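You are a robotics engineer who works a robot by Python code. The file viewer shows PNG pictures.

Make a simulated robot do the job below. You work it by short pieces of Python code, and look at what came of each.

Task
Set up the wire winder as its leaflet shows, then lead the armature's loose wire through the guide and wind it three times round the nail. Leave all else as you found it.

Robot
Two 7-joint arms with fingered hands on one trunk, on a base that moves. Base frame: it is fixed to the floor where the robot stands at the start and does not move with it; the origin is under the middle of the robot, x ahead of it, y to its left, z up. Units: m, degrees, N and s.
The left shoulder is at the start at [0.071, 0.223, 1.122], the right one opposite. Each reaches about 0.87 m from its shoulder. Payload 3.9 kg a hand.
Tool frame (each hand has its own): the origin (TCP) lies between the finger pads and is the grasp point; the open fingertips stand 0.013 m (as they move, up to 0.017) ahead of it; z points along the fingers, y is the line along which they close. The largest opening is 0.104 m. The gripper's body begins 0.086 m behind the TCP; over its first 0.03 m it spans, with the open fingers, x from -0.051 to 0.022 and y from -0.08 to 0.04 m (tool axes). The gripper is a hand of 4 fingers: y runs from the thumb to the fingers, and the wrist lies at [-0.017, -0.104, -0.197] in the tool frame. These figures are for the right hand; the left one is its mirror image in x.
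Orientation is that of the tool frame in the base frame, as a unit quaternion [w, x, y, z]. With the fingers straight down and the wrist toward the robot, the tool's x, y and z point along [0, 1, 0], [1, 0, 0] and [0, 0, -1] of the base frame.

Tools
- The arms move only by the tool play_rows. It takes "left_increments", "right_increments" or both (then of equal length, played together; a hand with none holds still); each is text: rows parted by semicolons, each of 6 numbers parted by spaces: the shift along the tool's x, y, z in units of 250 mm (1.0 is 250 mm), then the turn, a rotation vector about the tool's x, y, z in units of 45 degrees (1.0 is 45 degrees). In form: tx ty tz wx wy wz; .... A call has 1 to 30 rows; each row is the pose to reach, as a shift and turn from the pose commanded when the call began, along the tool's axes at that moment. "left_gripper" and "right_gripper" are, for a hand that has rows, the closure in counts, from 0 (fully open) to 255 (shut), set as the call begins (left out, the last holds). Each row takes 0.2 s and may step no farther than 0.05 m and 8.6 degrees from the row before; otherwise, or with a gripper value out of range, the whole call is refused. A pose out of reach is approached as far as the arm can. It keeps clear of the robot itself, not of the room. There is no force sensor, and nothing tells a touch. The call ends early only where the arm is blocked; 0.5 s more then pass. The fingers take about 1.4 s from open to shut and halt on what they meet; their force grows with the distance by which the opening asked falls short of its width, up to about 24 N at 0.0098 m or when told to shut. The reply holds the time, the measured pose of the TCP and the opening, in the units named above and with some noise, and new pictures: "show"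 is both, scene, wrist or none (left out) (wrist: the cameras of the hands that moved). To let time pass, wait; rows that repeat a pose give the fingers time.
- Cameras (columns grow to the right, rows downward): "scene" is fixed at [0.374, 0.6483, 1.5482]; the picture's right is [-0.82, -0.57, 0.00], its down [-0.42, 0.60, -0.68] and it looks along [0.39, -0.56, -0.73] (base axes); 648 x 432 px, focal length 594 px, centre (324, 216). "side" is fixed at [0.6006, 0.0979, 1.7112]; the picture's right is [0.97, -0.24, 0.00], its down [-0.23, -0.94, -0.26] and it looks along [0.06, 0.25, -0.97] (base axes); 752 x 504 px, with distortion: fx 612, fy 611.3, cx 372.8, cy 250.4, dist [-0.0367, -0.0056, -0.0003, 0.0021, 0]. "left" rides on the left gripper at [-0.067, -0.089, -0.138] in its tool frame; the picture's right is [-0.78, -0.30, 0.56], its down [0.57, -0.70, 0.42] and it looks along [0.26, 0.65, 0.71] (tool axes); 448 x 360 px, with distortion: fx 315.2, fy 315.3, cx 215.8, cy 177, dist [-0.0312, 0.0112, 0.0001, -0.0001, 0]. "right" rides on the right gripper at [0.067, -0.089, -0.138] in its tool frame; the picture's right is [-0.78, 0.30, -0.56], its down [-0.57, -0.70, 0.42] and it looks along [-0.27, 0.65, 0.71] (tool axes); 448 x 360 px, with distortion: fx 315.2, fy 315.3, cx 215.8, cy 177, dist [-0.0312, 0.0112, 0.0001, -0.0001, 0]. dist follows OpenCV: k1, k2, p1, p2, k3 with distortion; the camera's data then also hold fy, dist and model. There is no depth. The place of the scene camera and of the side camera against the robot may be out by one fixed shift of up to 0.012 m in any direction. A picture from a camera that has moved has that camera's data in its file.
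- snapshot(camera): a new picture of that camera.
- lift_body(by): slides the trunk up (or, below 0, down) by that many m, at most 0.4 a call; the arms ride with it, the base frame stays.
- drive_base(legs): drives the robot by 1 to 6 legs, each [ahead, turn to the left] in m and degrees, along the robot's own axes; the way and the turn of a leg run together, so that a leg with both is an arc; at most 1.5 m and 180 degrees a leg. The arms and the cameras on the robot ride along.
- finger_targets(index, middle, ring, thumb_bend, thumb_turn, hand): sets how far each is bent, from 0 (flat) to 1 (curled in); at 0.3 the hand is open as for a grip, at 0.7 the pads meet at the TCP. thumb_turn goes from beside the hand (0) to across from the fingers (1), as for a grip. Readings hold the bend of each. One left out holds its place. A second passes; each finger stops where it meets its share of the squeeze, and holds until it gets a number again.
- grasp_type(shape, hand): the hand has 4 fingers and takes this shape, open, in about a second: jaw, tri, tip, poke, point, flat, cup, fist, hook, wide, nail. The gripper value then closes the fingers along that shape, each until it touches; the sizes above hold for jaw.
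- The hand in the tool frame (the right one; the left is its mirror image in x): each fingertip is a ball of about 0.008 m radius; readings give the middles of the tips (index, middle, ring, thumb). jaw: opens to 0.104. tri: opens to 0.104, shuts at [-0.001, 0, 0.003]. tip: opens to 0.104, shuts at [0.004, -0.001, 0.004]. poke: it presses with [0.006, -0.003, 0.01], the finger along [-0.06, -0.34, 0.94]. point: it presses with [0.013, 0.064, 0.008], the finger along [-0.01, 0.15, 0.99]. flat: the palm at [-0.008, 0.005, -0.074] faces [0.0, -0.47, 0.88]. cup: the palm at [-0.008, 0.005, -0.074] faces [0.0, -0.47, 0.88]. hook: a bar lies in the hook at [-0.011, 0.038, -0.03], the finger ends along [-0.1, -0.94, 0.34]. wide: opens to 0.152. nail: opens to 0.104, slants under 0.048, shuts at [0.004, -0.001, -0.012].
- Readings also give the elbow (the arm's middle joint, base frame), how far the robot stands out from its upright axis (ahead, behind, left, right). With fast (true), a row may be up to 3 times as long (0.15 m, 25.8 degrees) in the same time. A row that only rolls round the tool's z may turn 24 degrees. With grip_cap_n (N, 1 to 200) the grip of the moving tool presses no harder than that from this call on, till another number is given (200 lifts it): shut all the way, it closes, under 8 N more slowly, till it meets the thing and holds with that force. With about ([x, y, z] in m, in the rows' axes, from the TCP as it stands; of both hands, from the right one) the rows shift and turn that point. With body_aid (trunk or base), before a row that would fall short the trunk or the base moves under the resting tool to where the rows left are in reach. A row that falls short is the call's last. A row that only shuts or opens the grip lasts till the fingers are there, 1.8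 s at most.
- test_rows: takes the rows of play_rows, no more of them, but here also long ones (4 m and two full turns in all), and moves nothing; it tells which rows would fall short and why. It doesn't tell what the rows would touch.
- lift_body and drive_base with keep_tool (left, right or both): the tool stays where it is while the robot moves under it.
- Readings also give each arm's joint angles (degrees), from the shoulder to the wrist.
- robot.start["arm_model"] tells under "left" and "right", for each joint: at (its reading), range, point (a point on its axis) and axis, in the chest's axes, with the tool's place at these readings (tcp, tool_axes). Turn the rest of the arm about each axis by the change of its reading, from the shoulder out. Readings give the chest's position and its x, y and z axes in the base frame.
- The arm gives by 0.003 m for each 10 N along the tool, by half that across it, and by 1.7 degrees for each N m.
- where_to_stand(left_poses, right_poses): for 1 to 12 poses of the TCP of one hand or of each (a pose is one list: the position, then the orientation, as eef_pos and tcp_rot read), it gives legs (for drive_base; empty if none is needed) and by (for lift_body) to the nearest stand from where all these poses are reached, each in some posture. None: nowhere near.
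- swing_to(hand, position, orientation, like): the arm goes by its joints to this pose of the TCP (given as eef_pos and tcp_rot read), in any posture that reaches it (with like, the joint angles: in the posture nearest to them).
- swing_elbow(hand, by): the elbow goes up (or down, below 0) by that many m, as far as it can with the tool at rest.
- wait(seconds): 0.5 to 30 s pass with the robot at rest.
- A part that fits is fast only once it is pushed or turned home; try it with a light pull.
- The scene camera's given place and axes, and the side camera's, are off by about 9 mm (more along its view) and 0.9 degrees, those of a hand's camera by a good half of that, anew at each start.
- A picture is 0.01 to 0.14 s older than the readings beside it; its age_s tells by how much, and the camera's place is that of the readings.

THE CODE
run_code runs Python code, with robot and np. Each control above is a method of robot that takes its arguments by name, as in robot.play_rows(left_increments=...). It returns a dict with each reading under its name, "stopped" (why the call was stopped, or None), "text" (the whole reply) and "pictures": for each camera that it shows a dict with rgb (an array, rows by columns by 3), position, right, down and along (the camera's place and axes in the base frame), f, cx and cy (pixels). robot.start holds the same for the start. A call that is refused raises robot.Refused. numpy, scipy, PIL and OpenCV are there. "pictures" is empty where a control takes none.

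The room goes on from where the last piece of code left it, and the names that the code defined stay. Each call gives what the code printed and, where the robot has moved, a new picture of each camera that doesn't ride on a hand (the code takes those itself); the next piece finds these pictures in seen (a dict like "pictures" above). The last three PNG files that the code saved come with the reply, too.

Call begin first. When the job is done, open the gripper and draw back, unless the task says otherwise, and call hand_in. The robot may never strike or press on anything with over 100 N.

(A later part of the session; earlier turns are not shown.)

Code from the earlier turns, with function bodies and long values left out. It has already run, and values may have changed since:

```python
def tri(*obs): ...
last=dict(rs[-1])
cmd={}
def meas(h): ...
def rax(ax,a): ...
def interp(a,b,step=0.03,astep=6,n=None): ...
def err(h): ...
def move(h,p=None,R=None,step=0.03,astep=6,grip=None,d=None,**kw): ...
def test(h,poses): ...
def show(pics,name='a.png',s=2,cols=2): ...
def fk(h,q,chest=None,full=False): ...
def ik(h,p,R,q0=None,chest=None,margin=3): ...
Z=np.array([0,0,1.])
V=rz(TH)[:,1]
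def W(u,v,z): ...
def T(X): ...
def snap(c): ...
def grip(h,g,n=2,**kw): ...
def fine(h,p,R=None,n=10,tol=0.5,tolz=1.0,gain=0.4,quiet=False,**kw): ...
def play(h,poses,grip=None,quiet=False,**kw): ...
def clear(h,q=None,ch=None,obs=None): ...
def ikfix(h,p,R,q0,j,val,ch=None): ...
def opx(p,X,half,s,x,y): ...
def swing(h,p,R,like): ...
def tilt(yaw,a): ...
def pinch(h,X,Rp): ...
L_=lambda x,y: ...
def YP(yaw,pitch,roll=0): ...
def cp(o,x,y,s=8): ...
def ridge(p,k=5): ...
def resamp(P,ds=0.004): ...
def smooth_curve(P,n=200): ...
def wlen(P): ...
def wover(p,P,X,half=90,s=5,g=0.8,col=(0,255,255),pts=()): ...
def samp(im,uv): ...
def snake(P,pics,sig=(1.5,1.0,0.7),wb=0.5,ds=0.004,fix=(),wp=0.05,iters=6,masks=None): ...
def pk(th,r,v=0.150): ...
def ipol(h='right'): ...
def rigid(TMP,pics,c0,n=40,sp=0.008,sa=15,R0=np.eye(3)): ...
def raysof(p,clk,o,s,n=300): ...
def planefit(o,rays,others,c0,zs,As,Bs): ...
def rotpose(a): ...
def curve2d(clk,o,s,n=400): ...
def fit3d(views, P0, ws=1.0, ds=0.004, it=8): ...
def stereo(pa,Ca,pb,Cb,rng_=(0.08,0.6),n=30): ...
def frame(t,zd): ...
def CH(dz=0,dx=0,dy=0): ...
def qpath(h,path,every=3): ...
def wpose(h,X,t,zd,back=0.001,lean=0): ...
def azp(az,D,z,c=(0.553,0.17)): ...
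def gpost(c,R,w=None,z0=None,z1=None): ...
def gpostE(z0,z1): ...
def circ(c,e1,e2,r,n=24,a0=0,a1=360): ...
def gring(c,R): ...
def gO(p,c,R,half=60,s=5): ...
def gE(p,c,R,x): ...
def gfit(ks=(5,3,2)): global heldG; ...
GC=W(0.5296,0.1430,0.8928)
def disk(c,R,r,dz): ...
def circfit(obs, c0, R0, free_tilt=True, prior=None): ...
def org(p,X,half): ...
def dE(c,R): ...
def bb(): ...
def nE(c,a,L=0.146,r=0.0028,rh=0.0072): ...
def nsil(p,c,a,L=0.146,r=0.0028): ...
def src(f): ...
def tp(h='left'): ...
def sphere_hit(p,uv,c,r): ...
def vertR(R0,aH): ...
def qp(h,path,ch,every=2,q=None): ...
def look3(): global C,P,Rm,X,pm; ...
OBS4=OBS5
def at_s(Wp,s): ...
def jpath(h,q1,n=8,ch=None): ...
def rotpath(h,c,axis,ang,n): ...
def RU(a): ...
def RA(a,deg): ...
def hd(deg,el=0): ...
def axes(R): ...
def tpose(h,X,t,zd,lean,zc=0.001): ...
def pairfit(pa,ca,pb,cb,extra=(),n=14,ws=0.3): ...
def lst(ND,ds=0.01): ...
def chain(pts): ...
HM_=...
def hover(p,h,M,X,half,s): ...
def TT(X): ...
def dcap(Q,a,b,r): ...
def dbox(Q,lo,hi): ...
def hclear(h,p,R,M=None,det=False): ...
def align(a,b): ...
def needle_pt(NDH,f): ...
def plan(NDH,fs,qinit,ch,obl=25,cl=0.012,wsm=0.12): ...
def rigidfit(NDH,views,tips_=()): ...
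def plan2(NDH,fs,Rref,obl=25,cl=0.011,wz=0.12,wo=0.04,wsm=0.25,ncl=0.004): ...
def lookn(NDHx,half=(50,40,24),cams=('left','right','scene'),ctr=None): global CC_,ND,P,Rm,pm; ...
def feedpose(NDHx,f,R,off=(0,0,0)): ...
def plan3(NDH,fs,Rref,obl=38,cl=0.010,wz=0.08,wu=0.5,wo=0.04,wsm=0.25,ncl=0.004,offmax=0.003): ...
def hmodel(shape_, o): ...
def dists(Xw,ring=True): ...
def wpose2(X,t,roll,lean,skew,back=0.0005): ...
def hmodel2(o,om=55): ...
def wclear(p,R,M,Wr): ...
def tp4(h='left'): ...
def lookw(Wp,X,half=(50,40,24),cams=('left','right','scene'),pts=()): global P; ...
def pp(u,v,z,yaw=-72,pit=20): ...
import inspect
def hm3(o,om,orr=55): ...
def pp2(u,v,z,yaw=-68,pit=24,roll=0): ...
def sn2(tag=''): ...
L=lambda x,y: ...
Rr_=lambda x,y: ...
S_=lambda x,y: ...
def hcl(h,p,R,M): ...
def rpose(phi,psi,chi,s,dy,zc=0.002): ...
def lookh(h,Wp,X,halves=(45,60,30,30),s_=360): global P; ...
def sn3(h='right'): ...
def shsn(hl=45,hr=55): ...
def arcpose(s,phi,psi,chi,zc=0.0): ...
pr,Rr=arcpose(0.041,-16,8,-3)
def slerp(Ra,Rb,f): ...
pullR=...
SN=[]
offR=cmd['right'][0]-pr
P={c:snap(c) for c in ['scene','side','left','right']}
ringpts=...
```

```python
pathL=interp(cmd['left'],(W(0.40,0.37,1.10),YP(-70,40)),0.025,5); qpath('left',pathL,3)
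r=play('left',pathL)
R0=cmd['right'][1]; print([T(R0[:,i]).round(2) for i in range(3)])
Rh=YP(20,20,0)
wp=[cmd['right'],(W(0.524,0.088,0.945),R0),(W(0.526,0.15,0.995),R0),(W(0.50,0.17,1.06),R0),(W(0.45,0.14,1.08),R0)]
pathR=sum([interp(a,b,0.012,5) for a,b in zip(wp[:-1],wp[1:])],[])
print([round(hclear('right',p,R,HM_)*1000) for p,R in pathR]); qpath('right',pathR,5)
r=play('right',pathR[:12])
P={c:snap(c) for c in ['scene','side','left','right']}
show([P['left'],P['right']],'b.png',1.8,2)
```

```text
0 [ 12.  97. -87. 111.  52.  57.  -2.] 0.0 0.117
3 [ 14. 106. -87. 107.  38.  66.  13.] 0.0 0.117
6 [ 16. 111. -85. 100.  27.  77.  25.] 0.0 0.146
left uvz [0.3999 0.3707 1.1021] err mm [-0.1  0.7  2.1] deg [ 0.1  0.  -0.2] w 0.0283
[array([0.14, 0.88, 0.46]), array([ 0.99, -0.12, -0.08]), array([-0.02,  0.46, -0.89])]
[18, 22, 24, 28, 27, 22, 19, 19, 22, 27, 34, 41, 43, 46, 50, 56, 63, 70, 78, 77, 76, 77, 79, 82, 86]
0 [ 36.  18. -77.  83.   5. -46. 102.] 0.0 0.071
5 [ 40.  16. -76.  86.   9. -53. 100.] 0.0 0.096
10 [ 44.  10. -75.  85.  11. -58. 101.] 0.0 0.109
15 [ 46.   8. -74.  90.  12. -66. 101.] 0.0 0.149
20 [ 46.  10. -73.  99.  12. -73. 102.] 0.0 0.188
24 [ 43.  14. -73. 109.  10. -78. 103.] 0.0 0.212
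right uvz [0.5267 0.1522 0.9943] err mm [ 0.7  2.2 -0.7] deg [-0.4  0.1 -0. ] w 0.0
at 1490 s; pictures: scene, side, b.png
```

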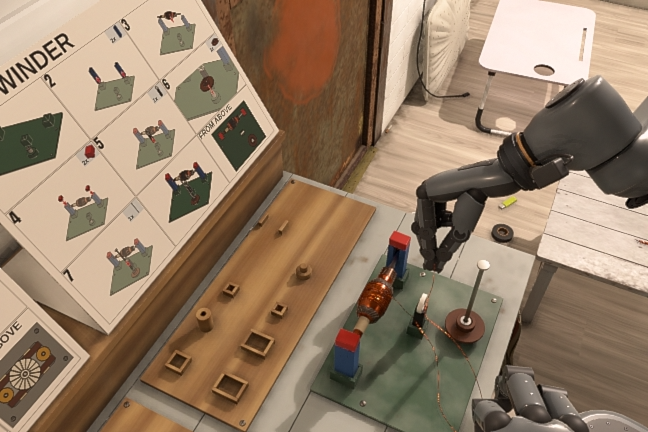

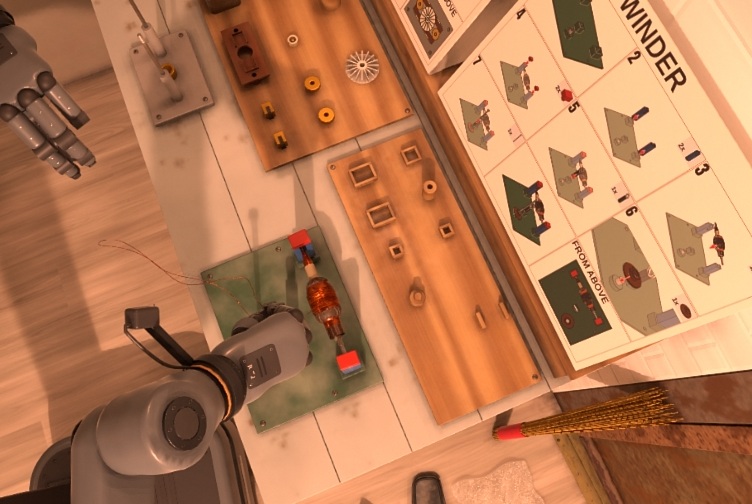

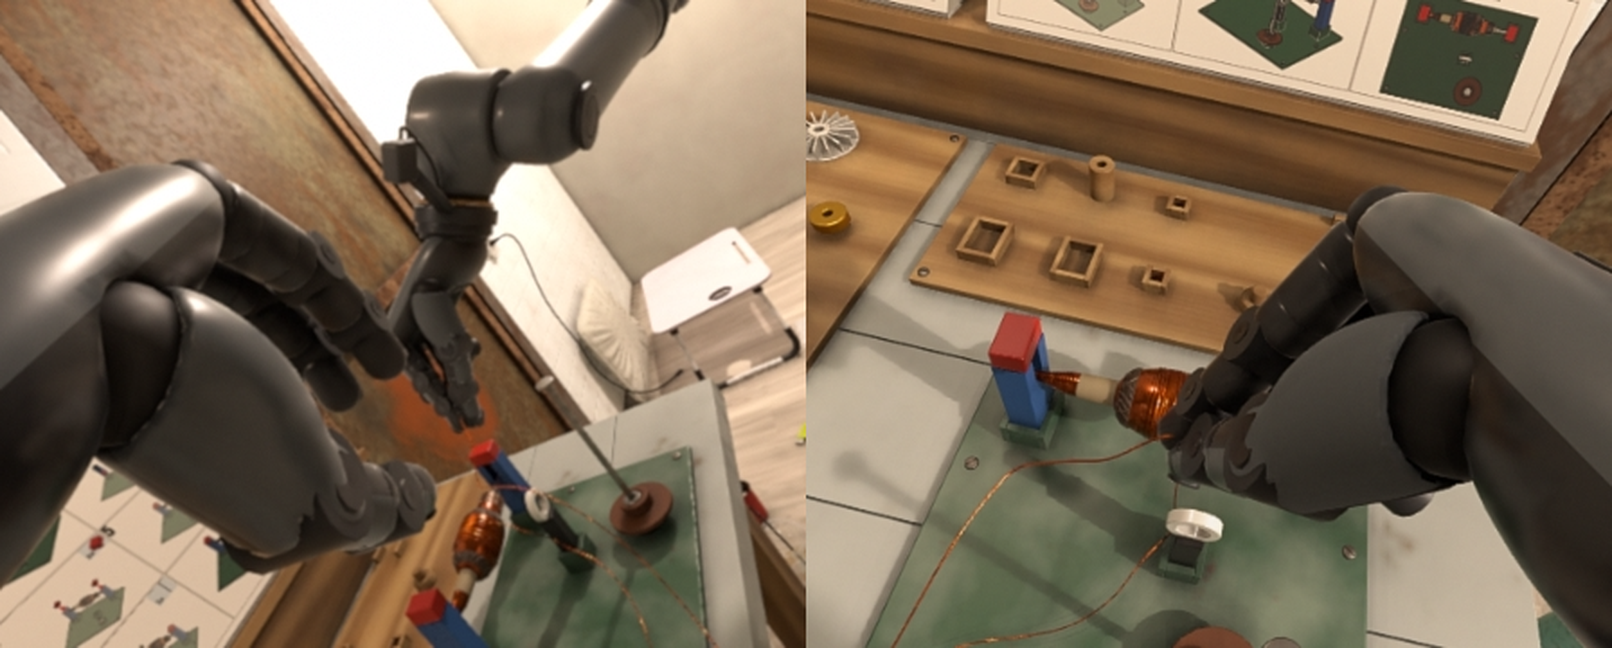

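```python
Rh=YP(5,0,0)@rax((0,1,0),48); print([T(Rh[:,i]).round(2) for i in range(3)])
wp=[cmd['right'],(W(0.51,0.15,1.05),slerp(cmd['right'][1],Rh,0.5)),(W(0.49,0.14,1.06),Rh)]
pathR=sum([interp(a,b,0.012,5) for a,b in zip(wp[:-1],wp[1:])],[])
print([round(hclear('right',p,R,HM_)*1000) for p,R in pathR]); qpath('right',pathR,4)
```

```text
[array([-0.06,  0.67,  0.74]), array([1.  , 0.09, 0.  ]), array([-0.06,  0.74, -0.67])]
[43, 46, 51, 57, 65, 64, 63, 64]
0 [ 44.  10. -74.  88.  11. -58. 101.] 0.0 0.122
4 [ 42.  16. -72.  97.  12. -53.  99.] 0.0 0.156
7 [ 36.  23. -70. 102.  11. -38.  97.] 0.0 0.158
at 1490 s; pictures: none, as the robot has not moved
```

```python
r=play('right',pathR)
pathL=interp(cmd['left'],(W(0.44,0.32,1.11),YP(-45,25)),0.02,5); qpath('left',pathL,3)
r=play('left',pathL)
XH=W(0.48,0.19,1.05)
lookh('right',None,XH,halves=(100,120,80,80))
```

```text
right uvz [0.4907 0.1435 1.0607] err mm [0.7 3.5 0.7] deg [-0.   0.3  0.2] w 0.0
0 [ 16. 115. -84. 106.  31.  71.  24.] 0.0 0.155
3 [ 19. 123. -83. 122.  43.  51.  21.] 0.0 0.188
5 [ 24. 127. -83. 132.  56.  37.  16.] 0.0 0.214
left uvz [0.4411 0.3189 1.1132] err mm [ 1.1 -1.1  3.2] deg [-0.1 -0.2 -0.2] w 0.0283
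origin (202, 59) s 3.6; origin (27, 130) s 3.0; origin (391, 188) s 4.5; origin (129, 210) s 4.5;
at 1494 s; pictures: scene, side, a.png
```

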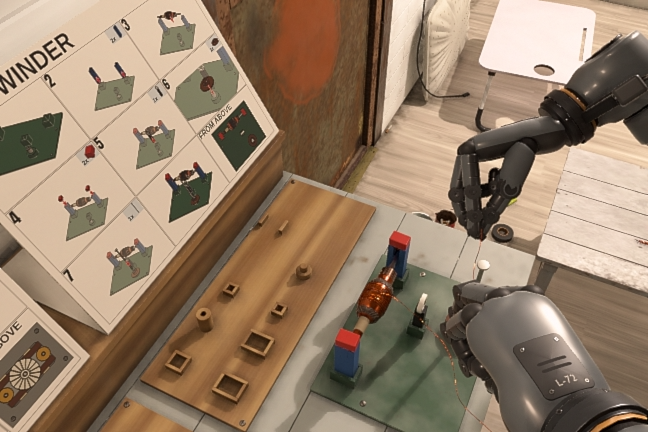

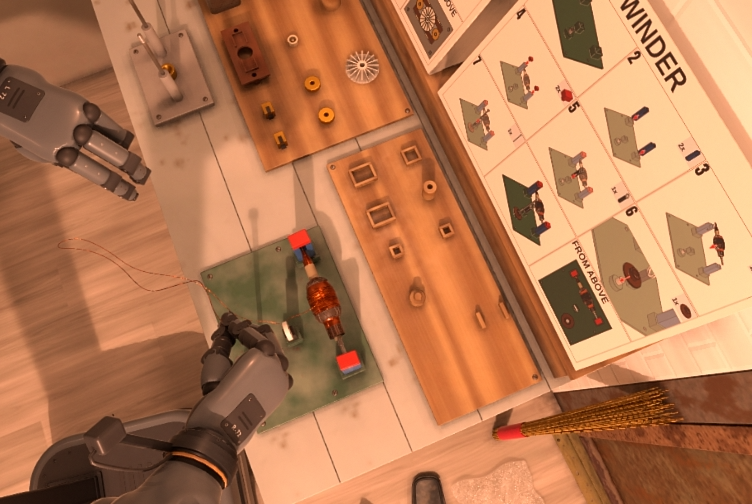

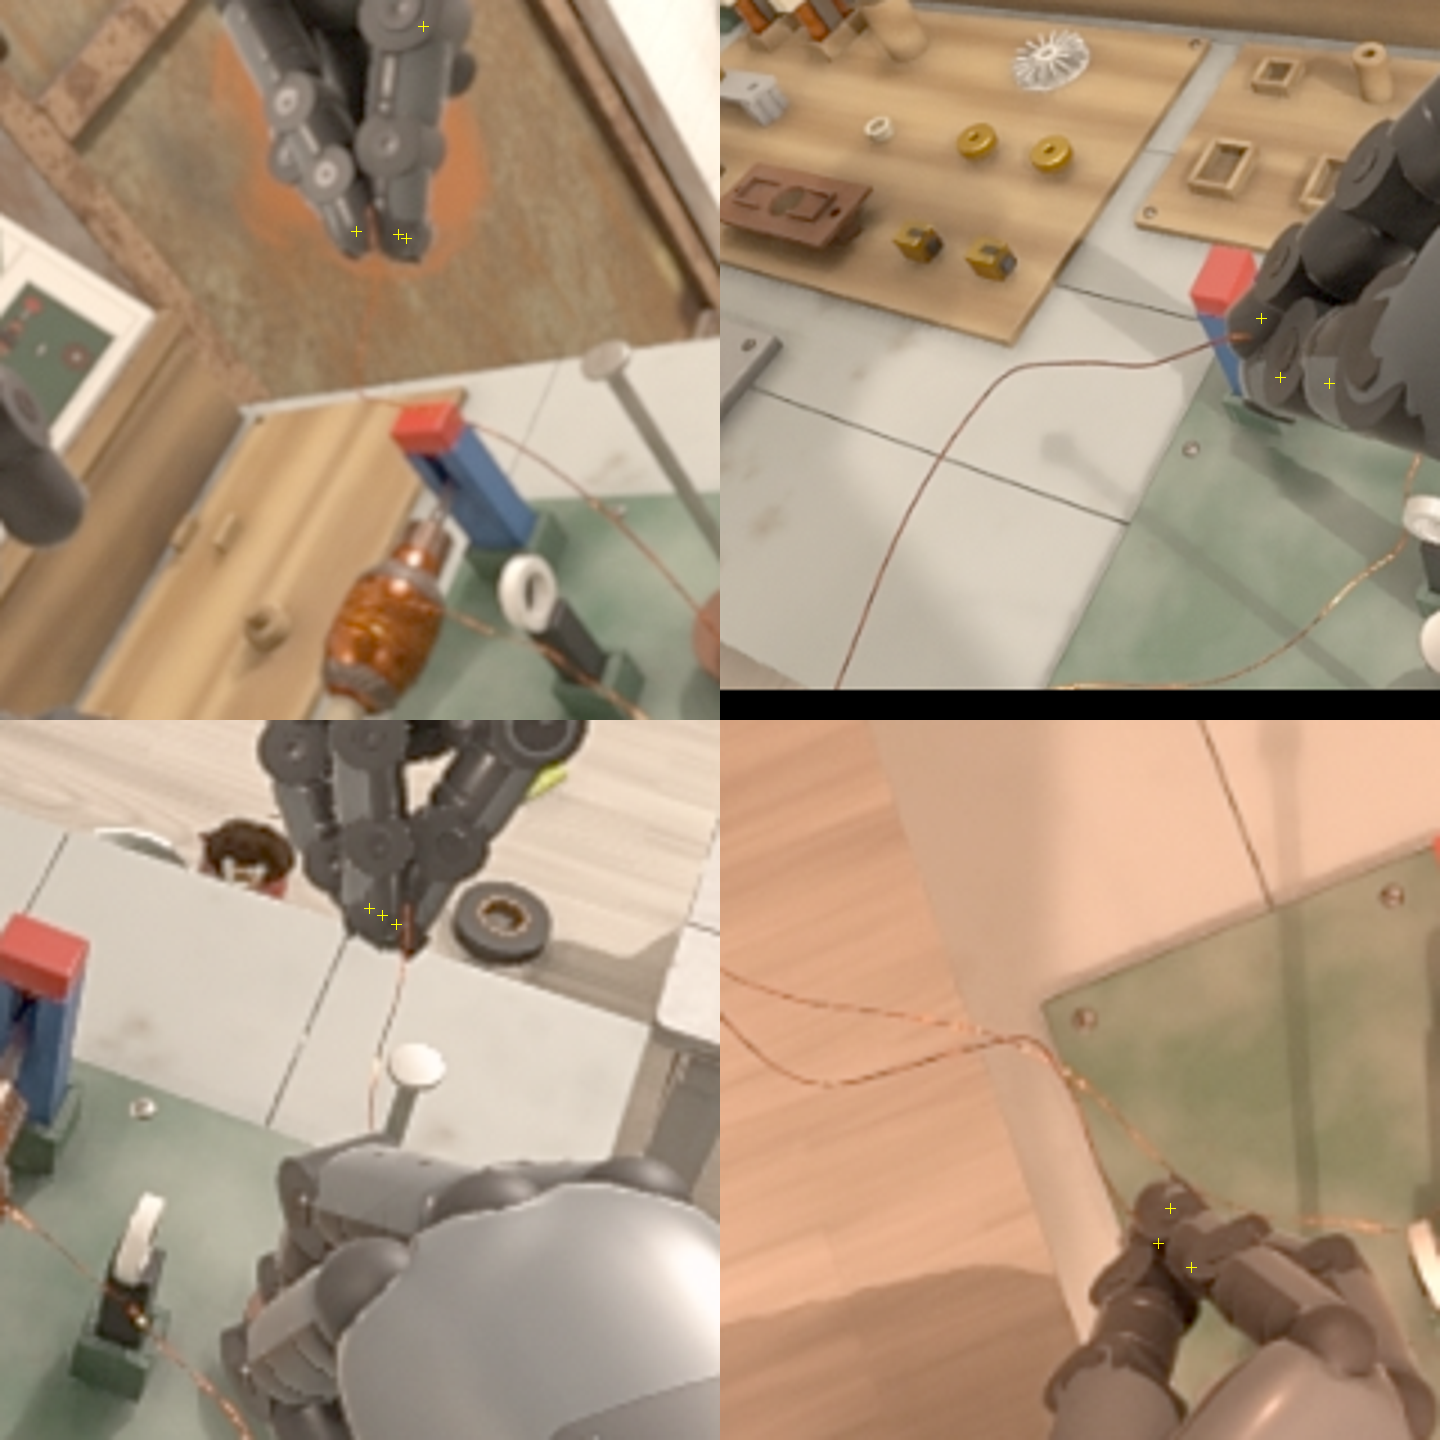

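```python
cL=curve2d([(372,215),(376,270),(368,320),(360,365),(364,393),(400,405),(470,425),(530,455),(600,505),(660,565),(705,615)],(202,59),3.6)
cR=curve2d([(528,338),(480,350),(420,365),(360,364),(300,368),(270,392),(222,455),(180,530),(145,615),(118,688)],(27,130),3)
cS=curve2d([(408,185),(404,245),(392,295),(378,345),(371,405)],(391,188),4.5)
cD=curve2d([(410,492),(380,440),(358,380),(330,335),(295,320),(240,332),(180,350),(105,365),(55,345),(5,298)],(129,210),4.5)
kx,e=tri((P['left'],cp((202,59),364,393,3.6)),(P['right'],cp((27,130),298,369,3)),(P['side'],cp((129,210),310,323,4.5))); print(T(kx),e)
pm,Rm=meas('right')
P0_=np.array([pm+Rm@np.array([0.01,-0.004,0]),kx,kx+W(-0.035,0.02,-0.02),kx+W(-0.07,0.04,-0.06)])
HW=fit3d([(P['left'],cL),(P['right'],cR),(P['scene'],cS),(P['side'],cD)],P0_,ws=0.15,ds=0.003,it=25)
for s in np.arange(0,wlen(HW),0.008): x,t=at_s(HW,s); print(round(s,3),T(x),T(t).round(2))
show([wover(P[c],HW[::2],XH,half=hh,s=330/hh,g=0.6) for c,hh in zip(['left','right','scene','side'],(100,120,80,80))],'a.png',1,2)
```

```text
[0.4728 0.2032 1.0508] [0.8, 2.7, 1.3]
rms px 0.32
0.0 [0.4842 0.1483 1.0691] [ 0.25 -0.9   0.35]
0.008 [0.4823 0.1554 1.0662] [ 0.24 -0.88  0.41]
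0.016 [0.4805 0.1624 1.0627] [ 0.17 -0.87  0.45]
0.024 [0.4795 0.1695 1.0591] [ 0.1  -0.91  0.41]
0.032 [0.4788 0.1769 1.0562] [ 0.07 -0.95  0.31]
0.04 [0.4783 0.1846 1.0541] [ 0.09 -0.97  0.21]
0.048 [0.4773 0.1924 1.0528] [ 0.19 -0.97  0.13]
0.056 [0.4749 0.2    1.0519] [ 0.49 -0.86  0.14]
0.064 [0.4694 0.2054 1.0505] [ 0.86 -0.48  0.16]
0.072 [0.4619 0.2078 1.0495] [ 0.97 -0.21  0.13]
0.08 [0.4541 0.2091 1.0481] [ 0.96 -0.17  0.23]
0.088 [0.4466 0.2106 1.0457] [ 0.91 -0.21  0.37]
0.096 [0.4396 0.2124 1.0423] [ 0.85 -0.22  0.48]
0.104 [0.4331 0.2142 1.038 ] [ 0.79 -0.24  0.57]
0.112 [0.427  0.2162 1.0332] [ 0.72 -0.27  0.64]
0.12 [0.4215 0.2185 1.0279] [ 0.65 -0.32  0.69]
0.128 [0.4167 0.2213 1.0222] [ 0.58 -0.36  0.72]
0.136 [0.412  0.2245 1.0166] [ 0.63 -0.5   0.6 ]
0.144 [0.4067 0.2291 1.0126] [ 0.63 -0.59  0.51]
0.152 [0.4023 0.2337 1.008 ] [ 0.46 -0.56  0.69]
0.16 [0.3992 0.2377 1.0017] [ 0.33 -0.43  0.84]
0.168 [0.3969 0.2407 0.9947] [ 0.27 -0.32  0.91]
origin (202, 59) s 3.3; origin (27, 130) s 2.75; origin (391, 188) s 4.125; origin (129, 210) s 4.125;
at 1494 s; pictures: a.png
```

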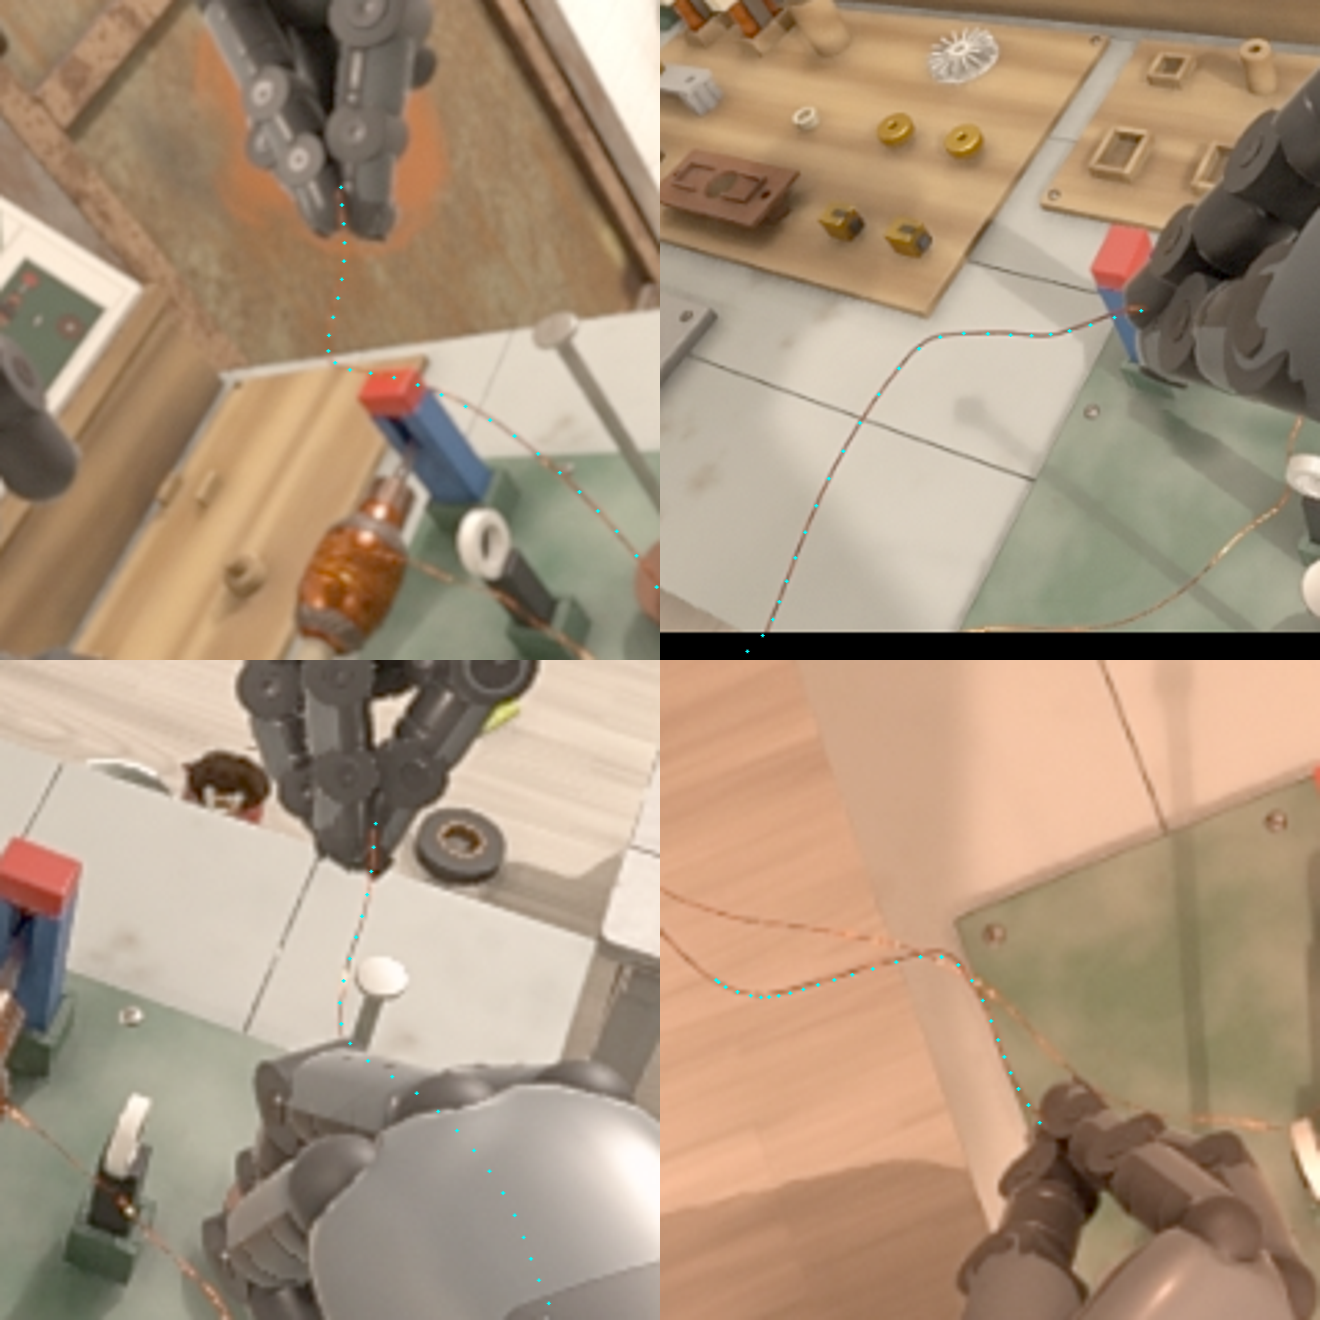

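```python
apex=at_s(HW,0.0605)[0]; print(T(apex))
def ltool(yaw,zd):
    z=np.array(zd)/np.linalg.norm(zd); y=hd(yaw); y=y-(y@z)*z; y/=np.linalg.norm(y); return np.stack([np.cross(y,z),y,z],1)
pmR,RmR=meas('right'); MR=hmodel('tri',4); CR=pmR+(MR[:,:3]*[-1,1,1])@RmR.T
def hh(p,R,M):
    C=p+M[:,:3]@R.T; D=np.linalg.norm(C[:,None]-CR[None],axis=2)-M[:,3][:,None]-MR[:,3][None]; return round(D.min()*1000)
for yaw in (10,20,28):
  for zd in [(0.12,-0.16,-0.98),(0.12,-0.30,-0.95),(0.25,-0.25,-0.93)]:
    R=ltool(yaw,W(*zd)); p=apex-R@np.array([0.003,0.002,0.0])
    q,e=ik('left',p,R,np.array(last['left_joint angles']))
    loc=(np.array([at_s(HW,0.0605+d)[0] for d in (-0.012,-0.006,0.006,0.012)])-p)@R*1000
    print(yaw,zd,'hands',hh(p,R,hmodel('tri',15)),'wire',round(wclear(p,R,hmodel('tri',15),resamp(HW,0.001))*1000,1),q.round(0),round(e,1),loc.round(1).tolist())
```

```text
[0.4722 0.2034 1.0511]
10 (0.12, -0.16, -0.98) hands 19 wire 2.8 [ 20.  97. -68. 140.  -1. -52. 119.] 0.0 [[-8.3, 5.1, 0.7], [-2.4, 4.4, 0.3], [6.9, -2.5, -0.1], [9.5, -7.9, -0.3]]
10 (0.12, -0.3, -0.95) hands 30 wire 2.6 [ 14. 101. -64. 137.  -7. -40. 130.] 0.0 [[-8.2, 5.0, 2.3], [-2.3, 4.4, 1.0], [6.9, -2.4, -0.5], [9.5, -7.8, -1.0]]
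10 (0.25, -0.25, -0.93) hands 30 wire 2.9 [  99.   91. -144.  140.  161.   54.  -28.] 25.7 [[-8.2, 4.7, 2.4], [-2.4, 4.3, 1.2], [6.9, -2.3, -1.1], [9.5, -7.6, -2.2]]
20 (0.12, -0.16, -0.98) hands 2 wire 4.6 [ 18.  92. -63. 141.   5. -62. 121.] 0.0 [[-8.7, 3.1, 0.7], [-2.7, 3.5, 0.3], [7.6, -1.7, -0.1], [11.1, -6.6, -0.3]]
20 (0.12, -0.3, -0.95) hands 23 wire 4.3 [ 19.  98. -67. 140.   1. -48. 131.] 0.0 [[-8.5, 3.1, 2.3], [-2.7, 3.5, 1.0], [7.6, -1.7, -0.5], [11.0, -6.6, -1.0]]
20 (0.25, -0.25, -0.93) hands 20 wire 4.6 [  97.   89. -144.  141.  161.   58.  -19.] 39.2 [[-8.5, 2.8, 2.4], [-2.7, 3.3, 1.2], [7.6, -1.6, -1.1], [11.0, -6.4, -2.2]]
28 (0.12, -0.16, -0.98) hands -7 wire 5.8 [ 12.  86. -56. 141.   9. -71. 121.] 0.0 [[-8.7, 1.5, 0.7], [-2.9, 2.7, 0.3], [8.1, -1.1, -0.1], [12.2, -5.4, -0.3]]
28 (0.12, -0.3, -0.95) hands 15 wire 5.6 [ 22.  97. -68. 141.   6. -55. 133.] 0.0 [[-8.5, 1.6, 2.3], [-2.8, 2.7, 1.0], [8.0, -1.1, -0.5], [12.1, -5.5, -1.0]]
28 (0.25, -0.25, -0.93) hands 9 wire 5.8 [  96.   89. -144.  141.  161.   60.  -13.] 50.5 [[-8.5, 1.2, 2.4], [-2.8, 2.6, 1.2], [8.0, -1.0, -1.1], [12.1, -5.2, -2.2]]
at 1494 s; pictures: none, as the robot has not moved
```

```python
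pm0=meas('right')[0]
tgt=W(0.56,0.165,1.005)
print(hclear('right',tgt,Rh,HM_,True)); qpath('right',interp(cmd['right'],(tgt,Rh),0.02,5),2)
r=move('right',tgt,Rh,step=0.012)
dH=meas('right')[0]-pm0; HW=HW+dH; apex=apex+dH
Rl=ltool(20,W(0.12,-0.30,-0.95)); pl_=apex-Rl@np.array([0.002,0.002,0.0])
wp=[cmd['left'],(W(0.49,0.32,1.08),slerp(cmd['left'][1],Rl,0.5)),(pl_-0.05*Rl[:,2]+0.02*V,Rl)]
pathL=sum([interp(a,b,0.02,6) for a,b in zip(wp[:-1],wp[1:])],[])
qpath('left',pathL+[(pl_,Rl)],2)
XH=apex
lookh('right',HW[::2],XH,halves=(100,120,80,80))
```

```text
{'arm': 84, 'post': 80, 'nail': 63, 'plate': 159, 'guide': 88}
0 [ 37.  20. -71.  97.  12. -36.  97.] 0.0 0.144
2 [ 40.  16. -71.  87.  14. -30.  95.] 0.0 0.119
4 [ 43.  11. -72.  76.  17. -25.  94.] 0.0 0.096
right uvz [0.5617 0.1676 1.0045] err mm [ 1.7  2.6 -0.5] deg [0.  0.1 0.1] w 0.0
0 [ 30. 126. -87. 133.  61.  31.  15.] 0.0 0.211
2 [ 35. 124. -87. 135.  80.  22.   8.] 0.0 0.208
4 [ 37. 121. -80. 135. 116.  14. -12.] 0.0 0.207
6 [  1. 119. -37. 129. 161.  14. -38.] 0.0 0.212
8 [-45. 141.   4. 127. 161.  28.  -7.] 0.0 0.227
10 [-53. 144.  10. 122. 161.  27.   4.] 20.8 0.221
12 [-63. 144.  20. 118. 161.  24.   7.] 53.6 0.203
origin (168, 126) s 3.6; origin (3, 134) s 3.0; origin (317, 223) s 4.5; origin (179, 171) s 4.5;
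at 1497 s; pictures: scene, side, a.png
```

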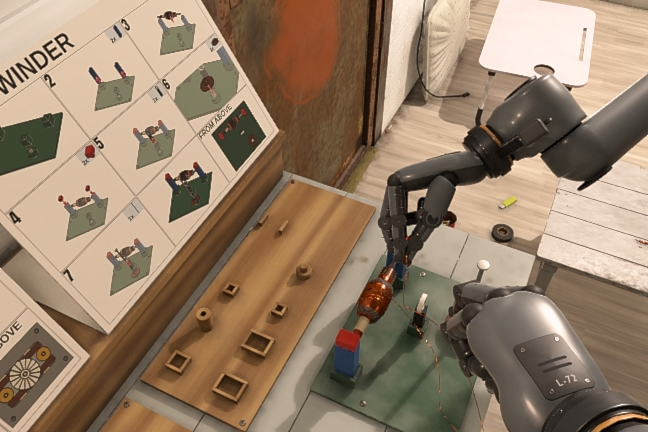

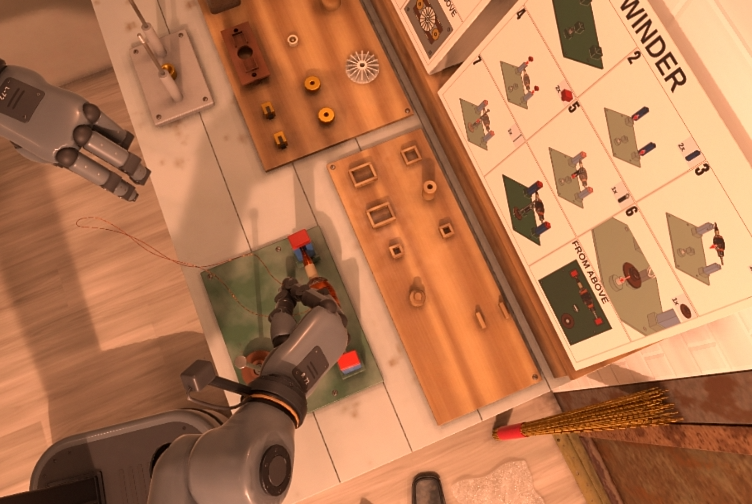

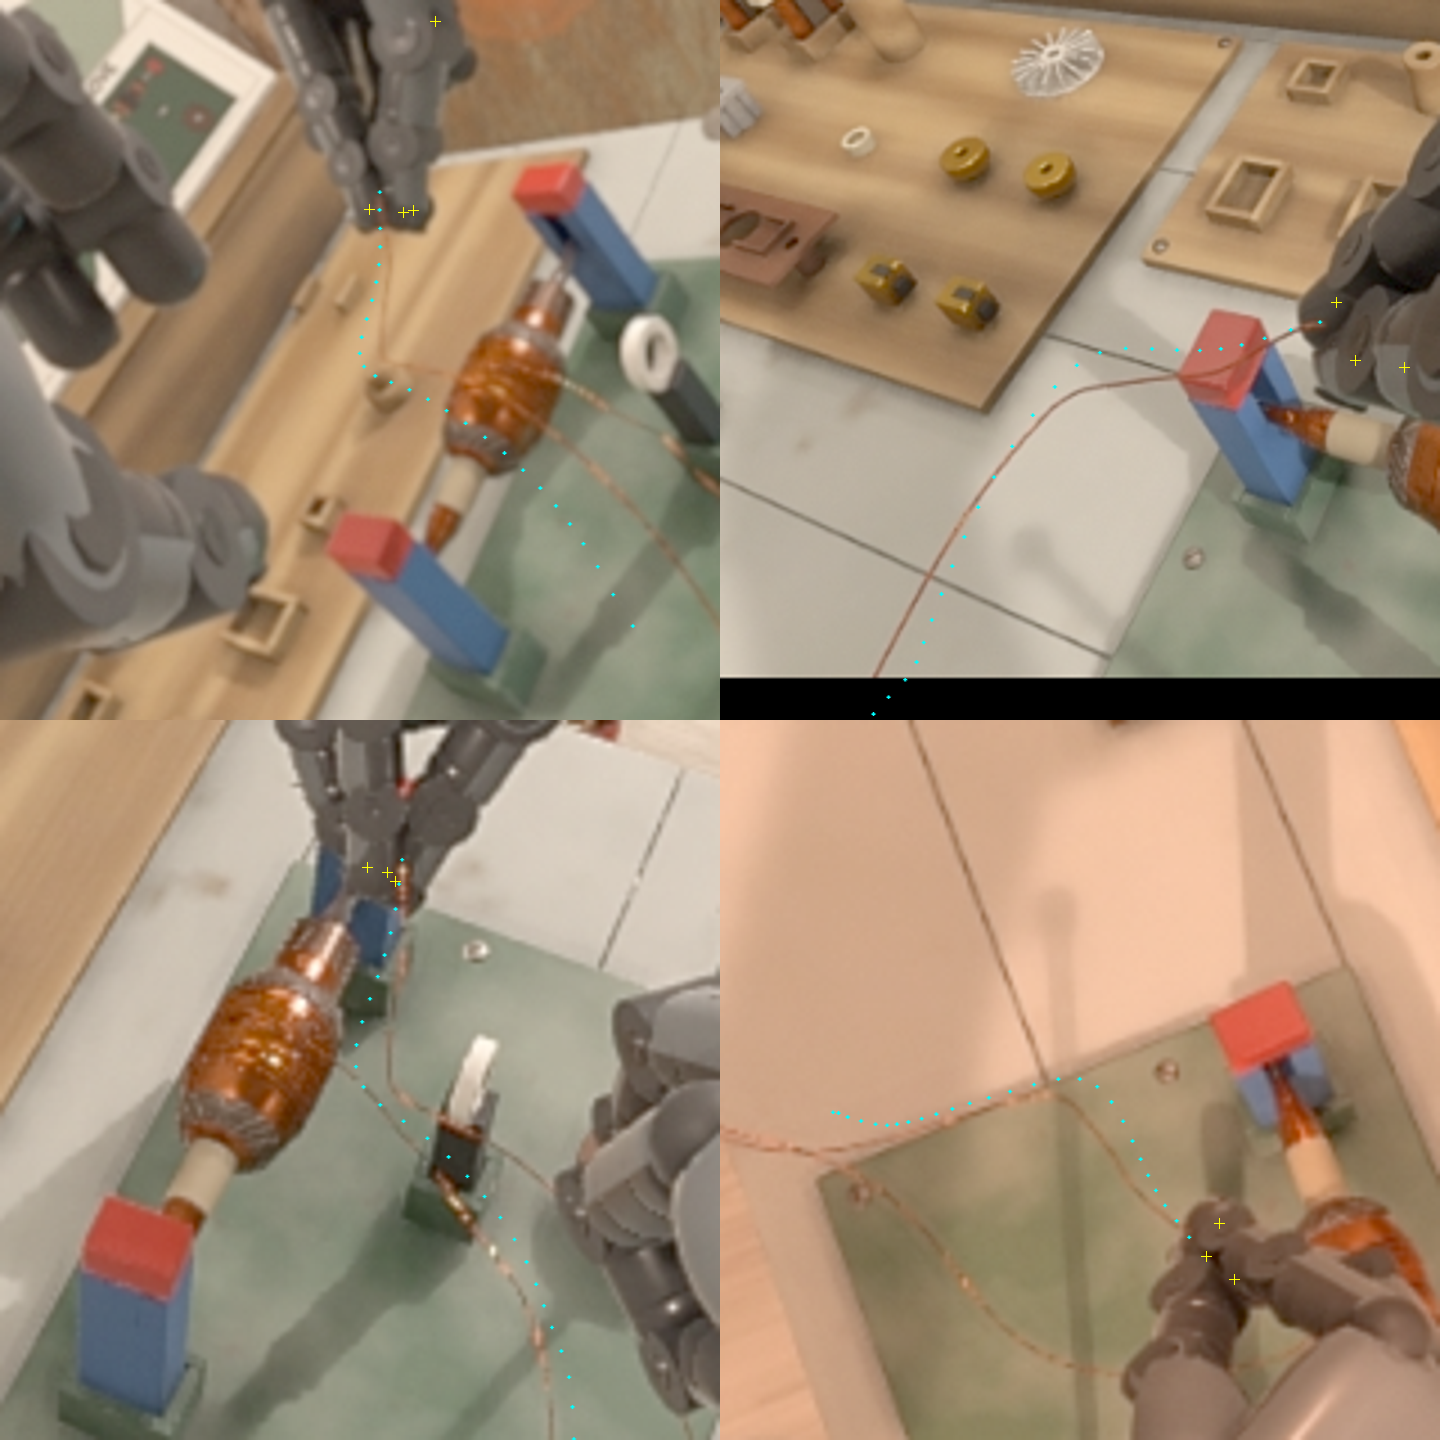

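```python
cL=curve2d([(381,195),(388,250),(386,300),(383,345),(388,362),(430,372),(500,400),(560,440),(620,500),(680,565),(718,620)],(168,126),3.6)
cR=curve2d([(600,323),(560,335),(515,366),(440,378),(365,390),(330,410),(285,465),(240,525),(195,600),(156,675)],(3,134),3)
cS=curve2d([(403,145),(405,220),(398,270),(389,320),(393,362),(430,393),(500,432),(552,473)],(317,223),4.5)
cD=curve2d([(465,515),(425,478),(390,425),(355,385),(325,374),(270,390),(200,415),(120,428),(60,420),(5,410)],(179,171),4.5)
HW=fit3d([(P['left'],cL),(P['right'],cR),(P['scene'],cS),(P['side'],cD)],HW,ws=0.15,ds=0.003,it=25)
for s in np.arange(0,0.11,0.006): x,t=at_s(HW,s); print(round(s,3),T(x),T(t).round(2))
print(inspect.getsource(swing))
pS=W(0.50,0.33,1.09); RS=ltool(12,W(0.12,-0.30,-0.95))
qS,e=ik('left',pS,RS,np.array([19,98,-67,135,1,-48,131.])); print(qS.round(0),e)
q0=np.array(last['left_joint angles'])
for f in np.linspace(0,1,7):
    q=q0+(qS-q0)*f; print(round(clear('left',q,obs=OBS4),3),end=' ')
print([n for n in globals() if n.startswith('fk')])
```

```text
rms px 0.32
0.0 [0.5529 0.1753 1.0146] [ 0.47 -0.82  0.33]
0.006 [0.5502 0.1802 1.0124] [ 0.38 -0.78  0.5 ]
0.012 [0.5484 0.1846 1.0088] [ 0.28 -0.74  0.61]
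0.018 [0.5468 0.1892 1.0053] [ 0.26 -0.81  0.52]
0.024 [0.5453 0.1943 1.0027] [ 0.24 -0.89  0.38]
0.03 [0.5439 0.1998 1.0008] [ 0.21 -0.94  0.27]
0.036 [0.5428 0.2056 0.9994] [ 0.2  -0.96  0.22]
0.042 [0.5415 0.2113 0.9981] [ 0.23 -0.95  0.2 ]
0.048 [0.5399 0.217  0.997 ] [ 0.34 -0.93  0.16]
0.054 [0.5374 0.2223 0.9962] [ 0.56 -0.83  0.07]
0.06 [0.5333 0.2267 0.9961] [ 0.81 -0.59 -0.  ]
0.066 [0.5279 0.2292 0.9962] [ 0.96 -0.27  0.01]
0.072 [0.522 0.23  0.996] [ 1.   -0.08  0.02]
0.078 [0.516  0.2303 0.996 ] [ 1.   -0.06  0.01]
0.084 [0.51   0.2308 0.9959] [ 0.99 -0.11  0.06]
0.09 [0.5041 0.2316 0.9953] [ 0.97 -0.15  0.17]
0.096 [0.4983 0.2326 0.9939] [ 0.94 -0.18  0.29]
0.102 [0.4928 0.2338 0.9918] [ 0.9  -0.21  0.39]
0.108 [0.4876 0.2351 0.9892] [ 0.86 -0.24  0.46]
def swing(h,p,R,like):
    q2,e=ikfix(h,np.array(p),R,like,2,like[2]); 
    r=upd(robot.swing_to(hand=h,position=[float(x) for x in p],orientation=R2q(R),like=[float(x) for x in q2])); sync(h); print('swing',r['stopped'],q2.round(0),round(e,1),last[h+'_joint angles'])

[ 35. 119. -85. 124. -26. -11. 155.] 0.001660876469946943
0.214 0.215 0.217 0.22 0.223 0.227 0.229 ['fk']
at 1497 s; pictures: none, as the robot has not moved
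```

```python
apex=at_s(HW,0.059)[0]; print(T(apex))
pmR,RmR=meas('right'); CR=pmR+(MR[:,:3]*[-1,1,1])@RmR.T
for yaw in (16,22,28):
  for zd in [(0.05,-0.2,-0.98),(0.05,-0.30,-0.95)]:
    R=ltool(yaw,W(*zd)); p=apex-R@np.array([0.0025,0.002,0.0])
    loc=(np.array([at_s(HW,0.059+d)[0] for d in (-0.012,-0.006,0.006,0.012)])-p)@R*1000
    print(yaw,zd,'hands',hh(p,R,hmodel('tri',15)),'wire',round(wclear(p,R,hmodel('tri',15),resamp(HW,0.001))*1000,1),loc.round(1).tolist())
Rl=ltool(22,W(0.05,-0.27,-0.96)); pl_=apex-Rl@np.array([0.0025,0.002,0.0])
pS=W(0.52,0.31,1.06); RS=Rl
for j3 in (-80,-65,-50,-35,-20):
    for nm,(p,R) in dict(S=(pS,RS),G=(pl_,Rl)).items():
        q,e=ikfix('left',p,R,np.array([19,80,j3,125,1,-48,120.]),2,j3); print(j3,nm,q.round(0),round(e,1),end=' | ')
    print()
```

```text
[0.5341 0.2261 0.9961]
16 (0.05, -0.2, -0.98) hands 12 wire 2.6 [[-8.8, 5.2, 1.3], [-2.9, 4.4, 0.9], [6.6, -2.3, -0.9], [9.2, -7.6, -1.3]]
16 (0.05, -0.3, -0.95) hands 28 wire 2.4 [[-8.6, 5.2, 2.3], [-2.8, 4.4, 1.4], [6.4, -2.3, -1.2], [9.0, -7.7, -1.7]]
22 (0.05, -0.2, -0.98) hands 4 wire 3.7 [[-9.1, 4.0, 1.3], [-3.1, 3.8, 0.9], [7.0, -1.8, -0.9], [10.1, -6.9, -1.3]]
22 (0.05, -0.3, -0.95) hands 21 wire 3.5 [[-8.9, 4.1, 2.3], [-3.0, 3.9, 1.4], [6.9, -1.9, -1.2], [9.9, -7.0, -1.7]]
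28 (0.05, -0.2, -0.98) hands -2 wire 4.7 [[-9.2, 2.8, 1.3], [-3.3, 3.2, 0.9], [7.3, -1.3, -0.9], [11.0, -6.1, -1.3]]
28 (0.05, -0.3, -0.95) hands 15 wire 4.4 [[-9.1, 2.9, 2.3], [-3.1, 3.3, 1.4], [7.2, -1.4, -1.2], [10.8, -6.2, -1.7]]
-80 S [ 35. 109. -80. 129.  17. -29. 120.] 0.0 | -80 G [ 35.  88. -80. 123.  11. -44. 124.] 0.0 | 
-65 S [ 21. 109. -65. 128.  19. -29. 119.] 0.0 | -65 G [ 22.  86. -65. 123.  13. -46. 117.] 0.0 | 
-50 S [  7. 109. -50. 128.  20. -29. 118.] 0.0 | -50 G [ 10.  80. -50. 123.  15. -50. 108.] 0.0 | 
-35 S [ -7. 107. -35. 127.  22. -30. 116.] 0.0 | -35 G [ -2.  70. -35. 122.  16. -55.  95.] 0.0 | 
-20 S [-20. 104. -20. 127.  25. -33. 111.] 0.0 | -20 G [-10.  49. -20. 121.  13. -63.  75.] 0.0 |
at 1497 s; pictures: none, as the robot has not moved
```

```python
Rl=ltool(24,W(0.05,-0.28,-0.96)); pl_=apex-Rl@np.array([0.0025,0.002,0.0]); RS=Rl; pS=W(0.52,0.32,1.07)
qS,e=ikfix('left',pS,RS,np.array([7,109,-50,128,20,-29,118.]),2,-50)
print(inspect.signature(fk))
for f in np.linspace(0,1,7):
    q=q0+(qS-q0)*f; o=fk('left',q); p,R=o[0],o[1]; print(T(p),hh(p,R,hmodel('tri',22)),round(clear('left',q,obs=OBS4),3))
```

```text
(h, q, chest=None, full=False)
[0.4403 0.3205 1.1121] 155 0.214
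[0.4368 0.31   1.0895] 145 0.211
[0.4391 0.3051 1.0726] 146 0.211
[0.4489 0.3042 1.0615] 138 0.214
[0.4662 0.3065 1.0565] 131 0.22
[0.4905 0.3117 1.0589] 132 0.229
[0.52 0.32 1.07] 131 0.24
at 1497 s; pictures: none, as the robot has not moved
```

```python
swing('left',pS,RS,qS)
grip('left',215,2,grip_cap_n=6); print(tp('left'))
pathL=interp(cmd['left'],(pl_-0.045*Rl[:,2]+0.01*V,Rl),0.015,5)+[(pl_-0.03*Rl[:,2],Rl)]
test('left',pathL+[(pl_,Rl)])
```

```text
swing None [  7. 112. -50. 128.  23. -28. 120.] 0.0 [18.9, 111.5, -61.5, 129.0, 23.5, -28.2, 118.2]
[[-8.7, 17.4, 3.9], [11.7, 15.7, 3.4], [-0.7, -16.2, 3.2]]
every row is in reach
left fingertips at the last pose, as now bent (base frame): [[0.514, 0.299, 0.994], [0.504, 0.314, 0.989], [0.47, 0.333, 1.041], [0.483, 0.289, 0.995]]
at 1501 s; pictures: scene, side
```

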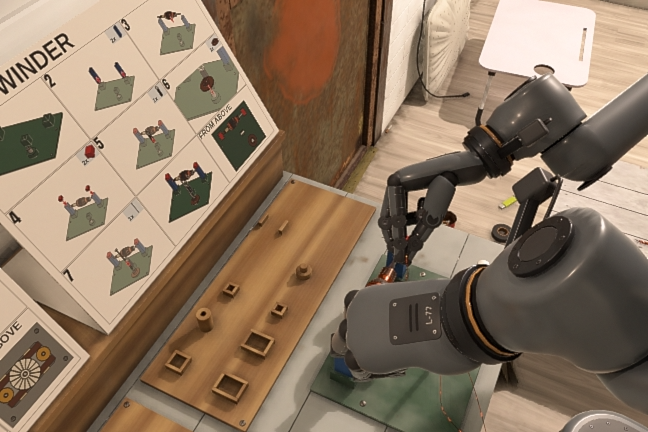

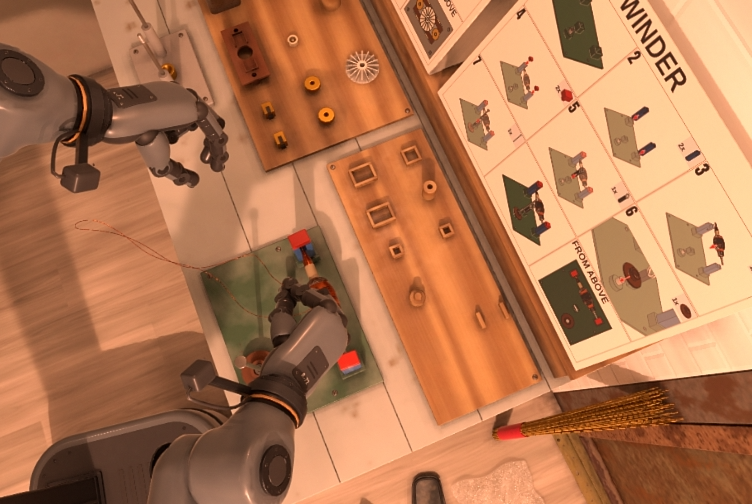

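```python
r=play('left',pathL)
r=fine('left',pl_-0.02*Rl[:,2],Rl,n=4,step=0.005)
lookh('left',HW,apex,halves=(60,50,45,45))
```

```text
left uvz [0.5333 0.232  1.0255] err mm [ 1.6  0.6 -0.2] deg [ 0.2 -0.1 -0. ] w 0.016
left uvz [0.5306 0.23   1.0164] off [-1.7  1.3  0.3] [ 0.24 -0.05  0.01] w 0.016 it 3
origin (160, 181) s 6.0; origin (69, 216) s 7.2; origin (359, 259) s 8.0; origin (209, 210) s 8.0;
at 1505 s; pictures: scene, side, a.png
```

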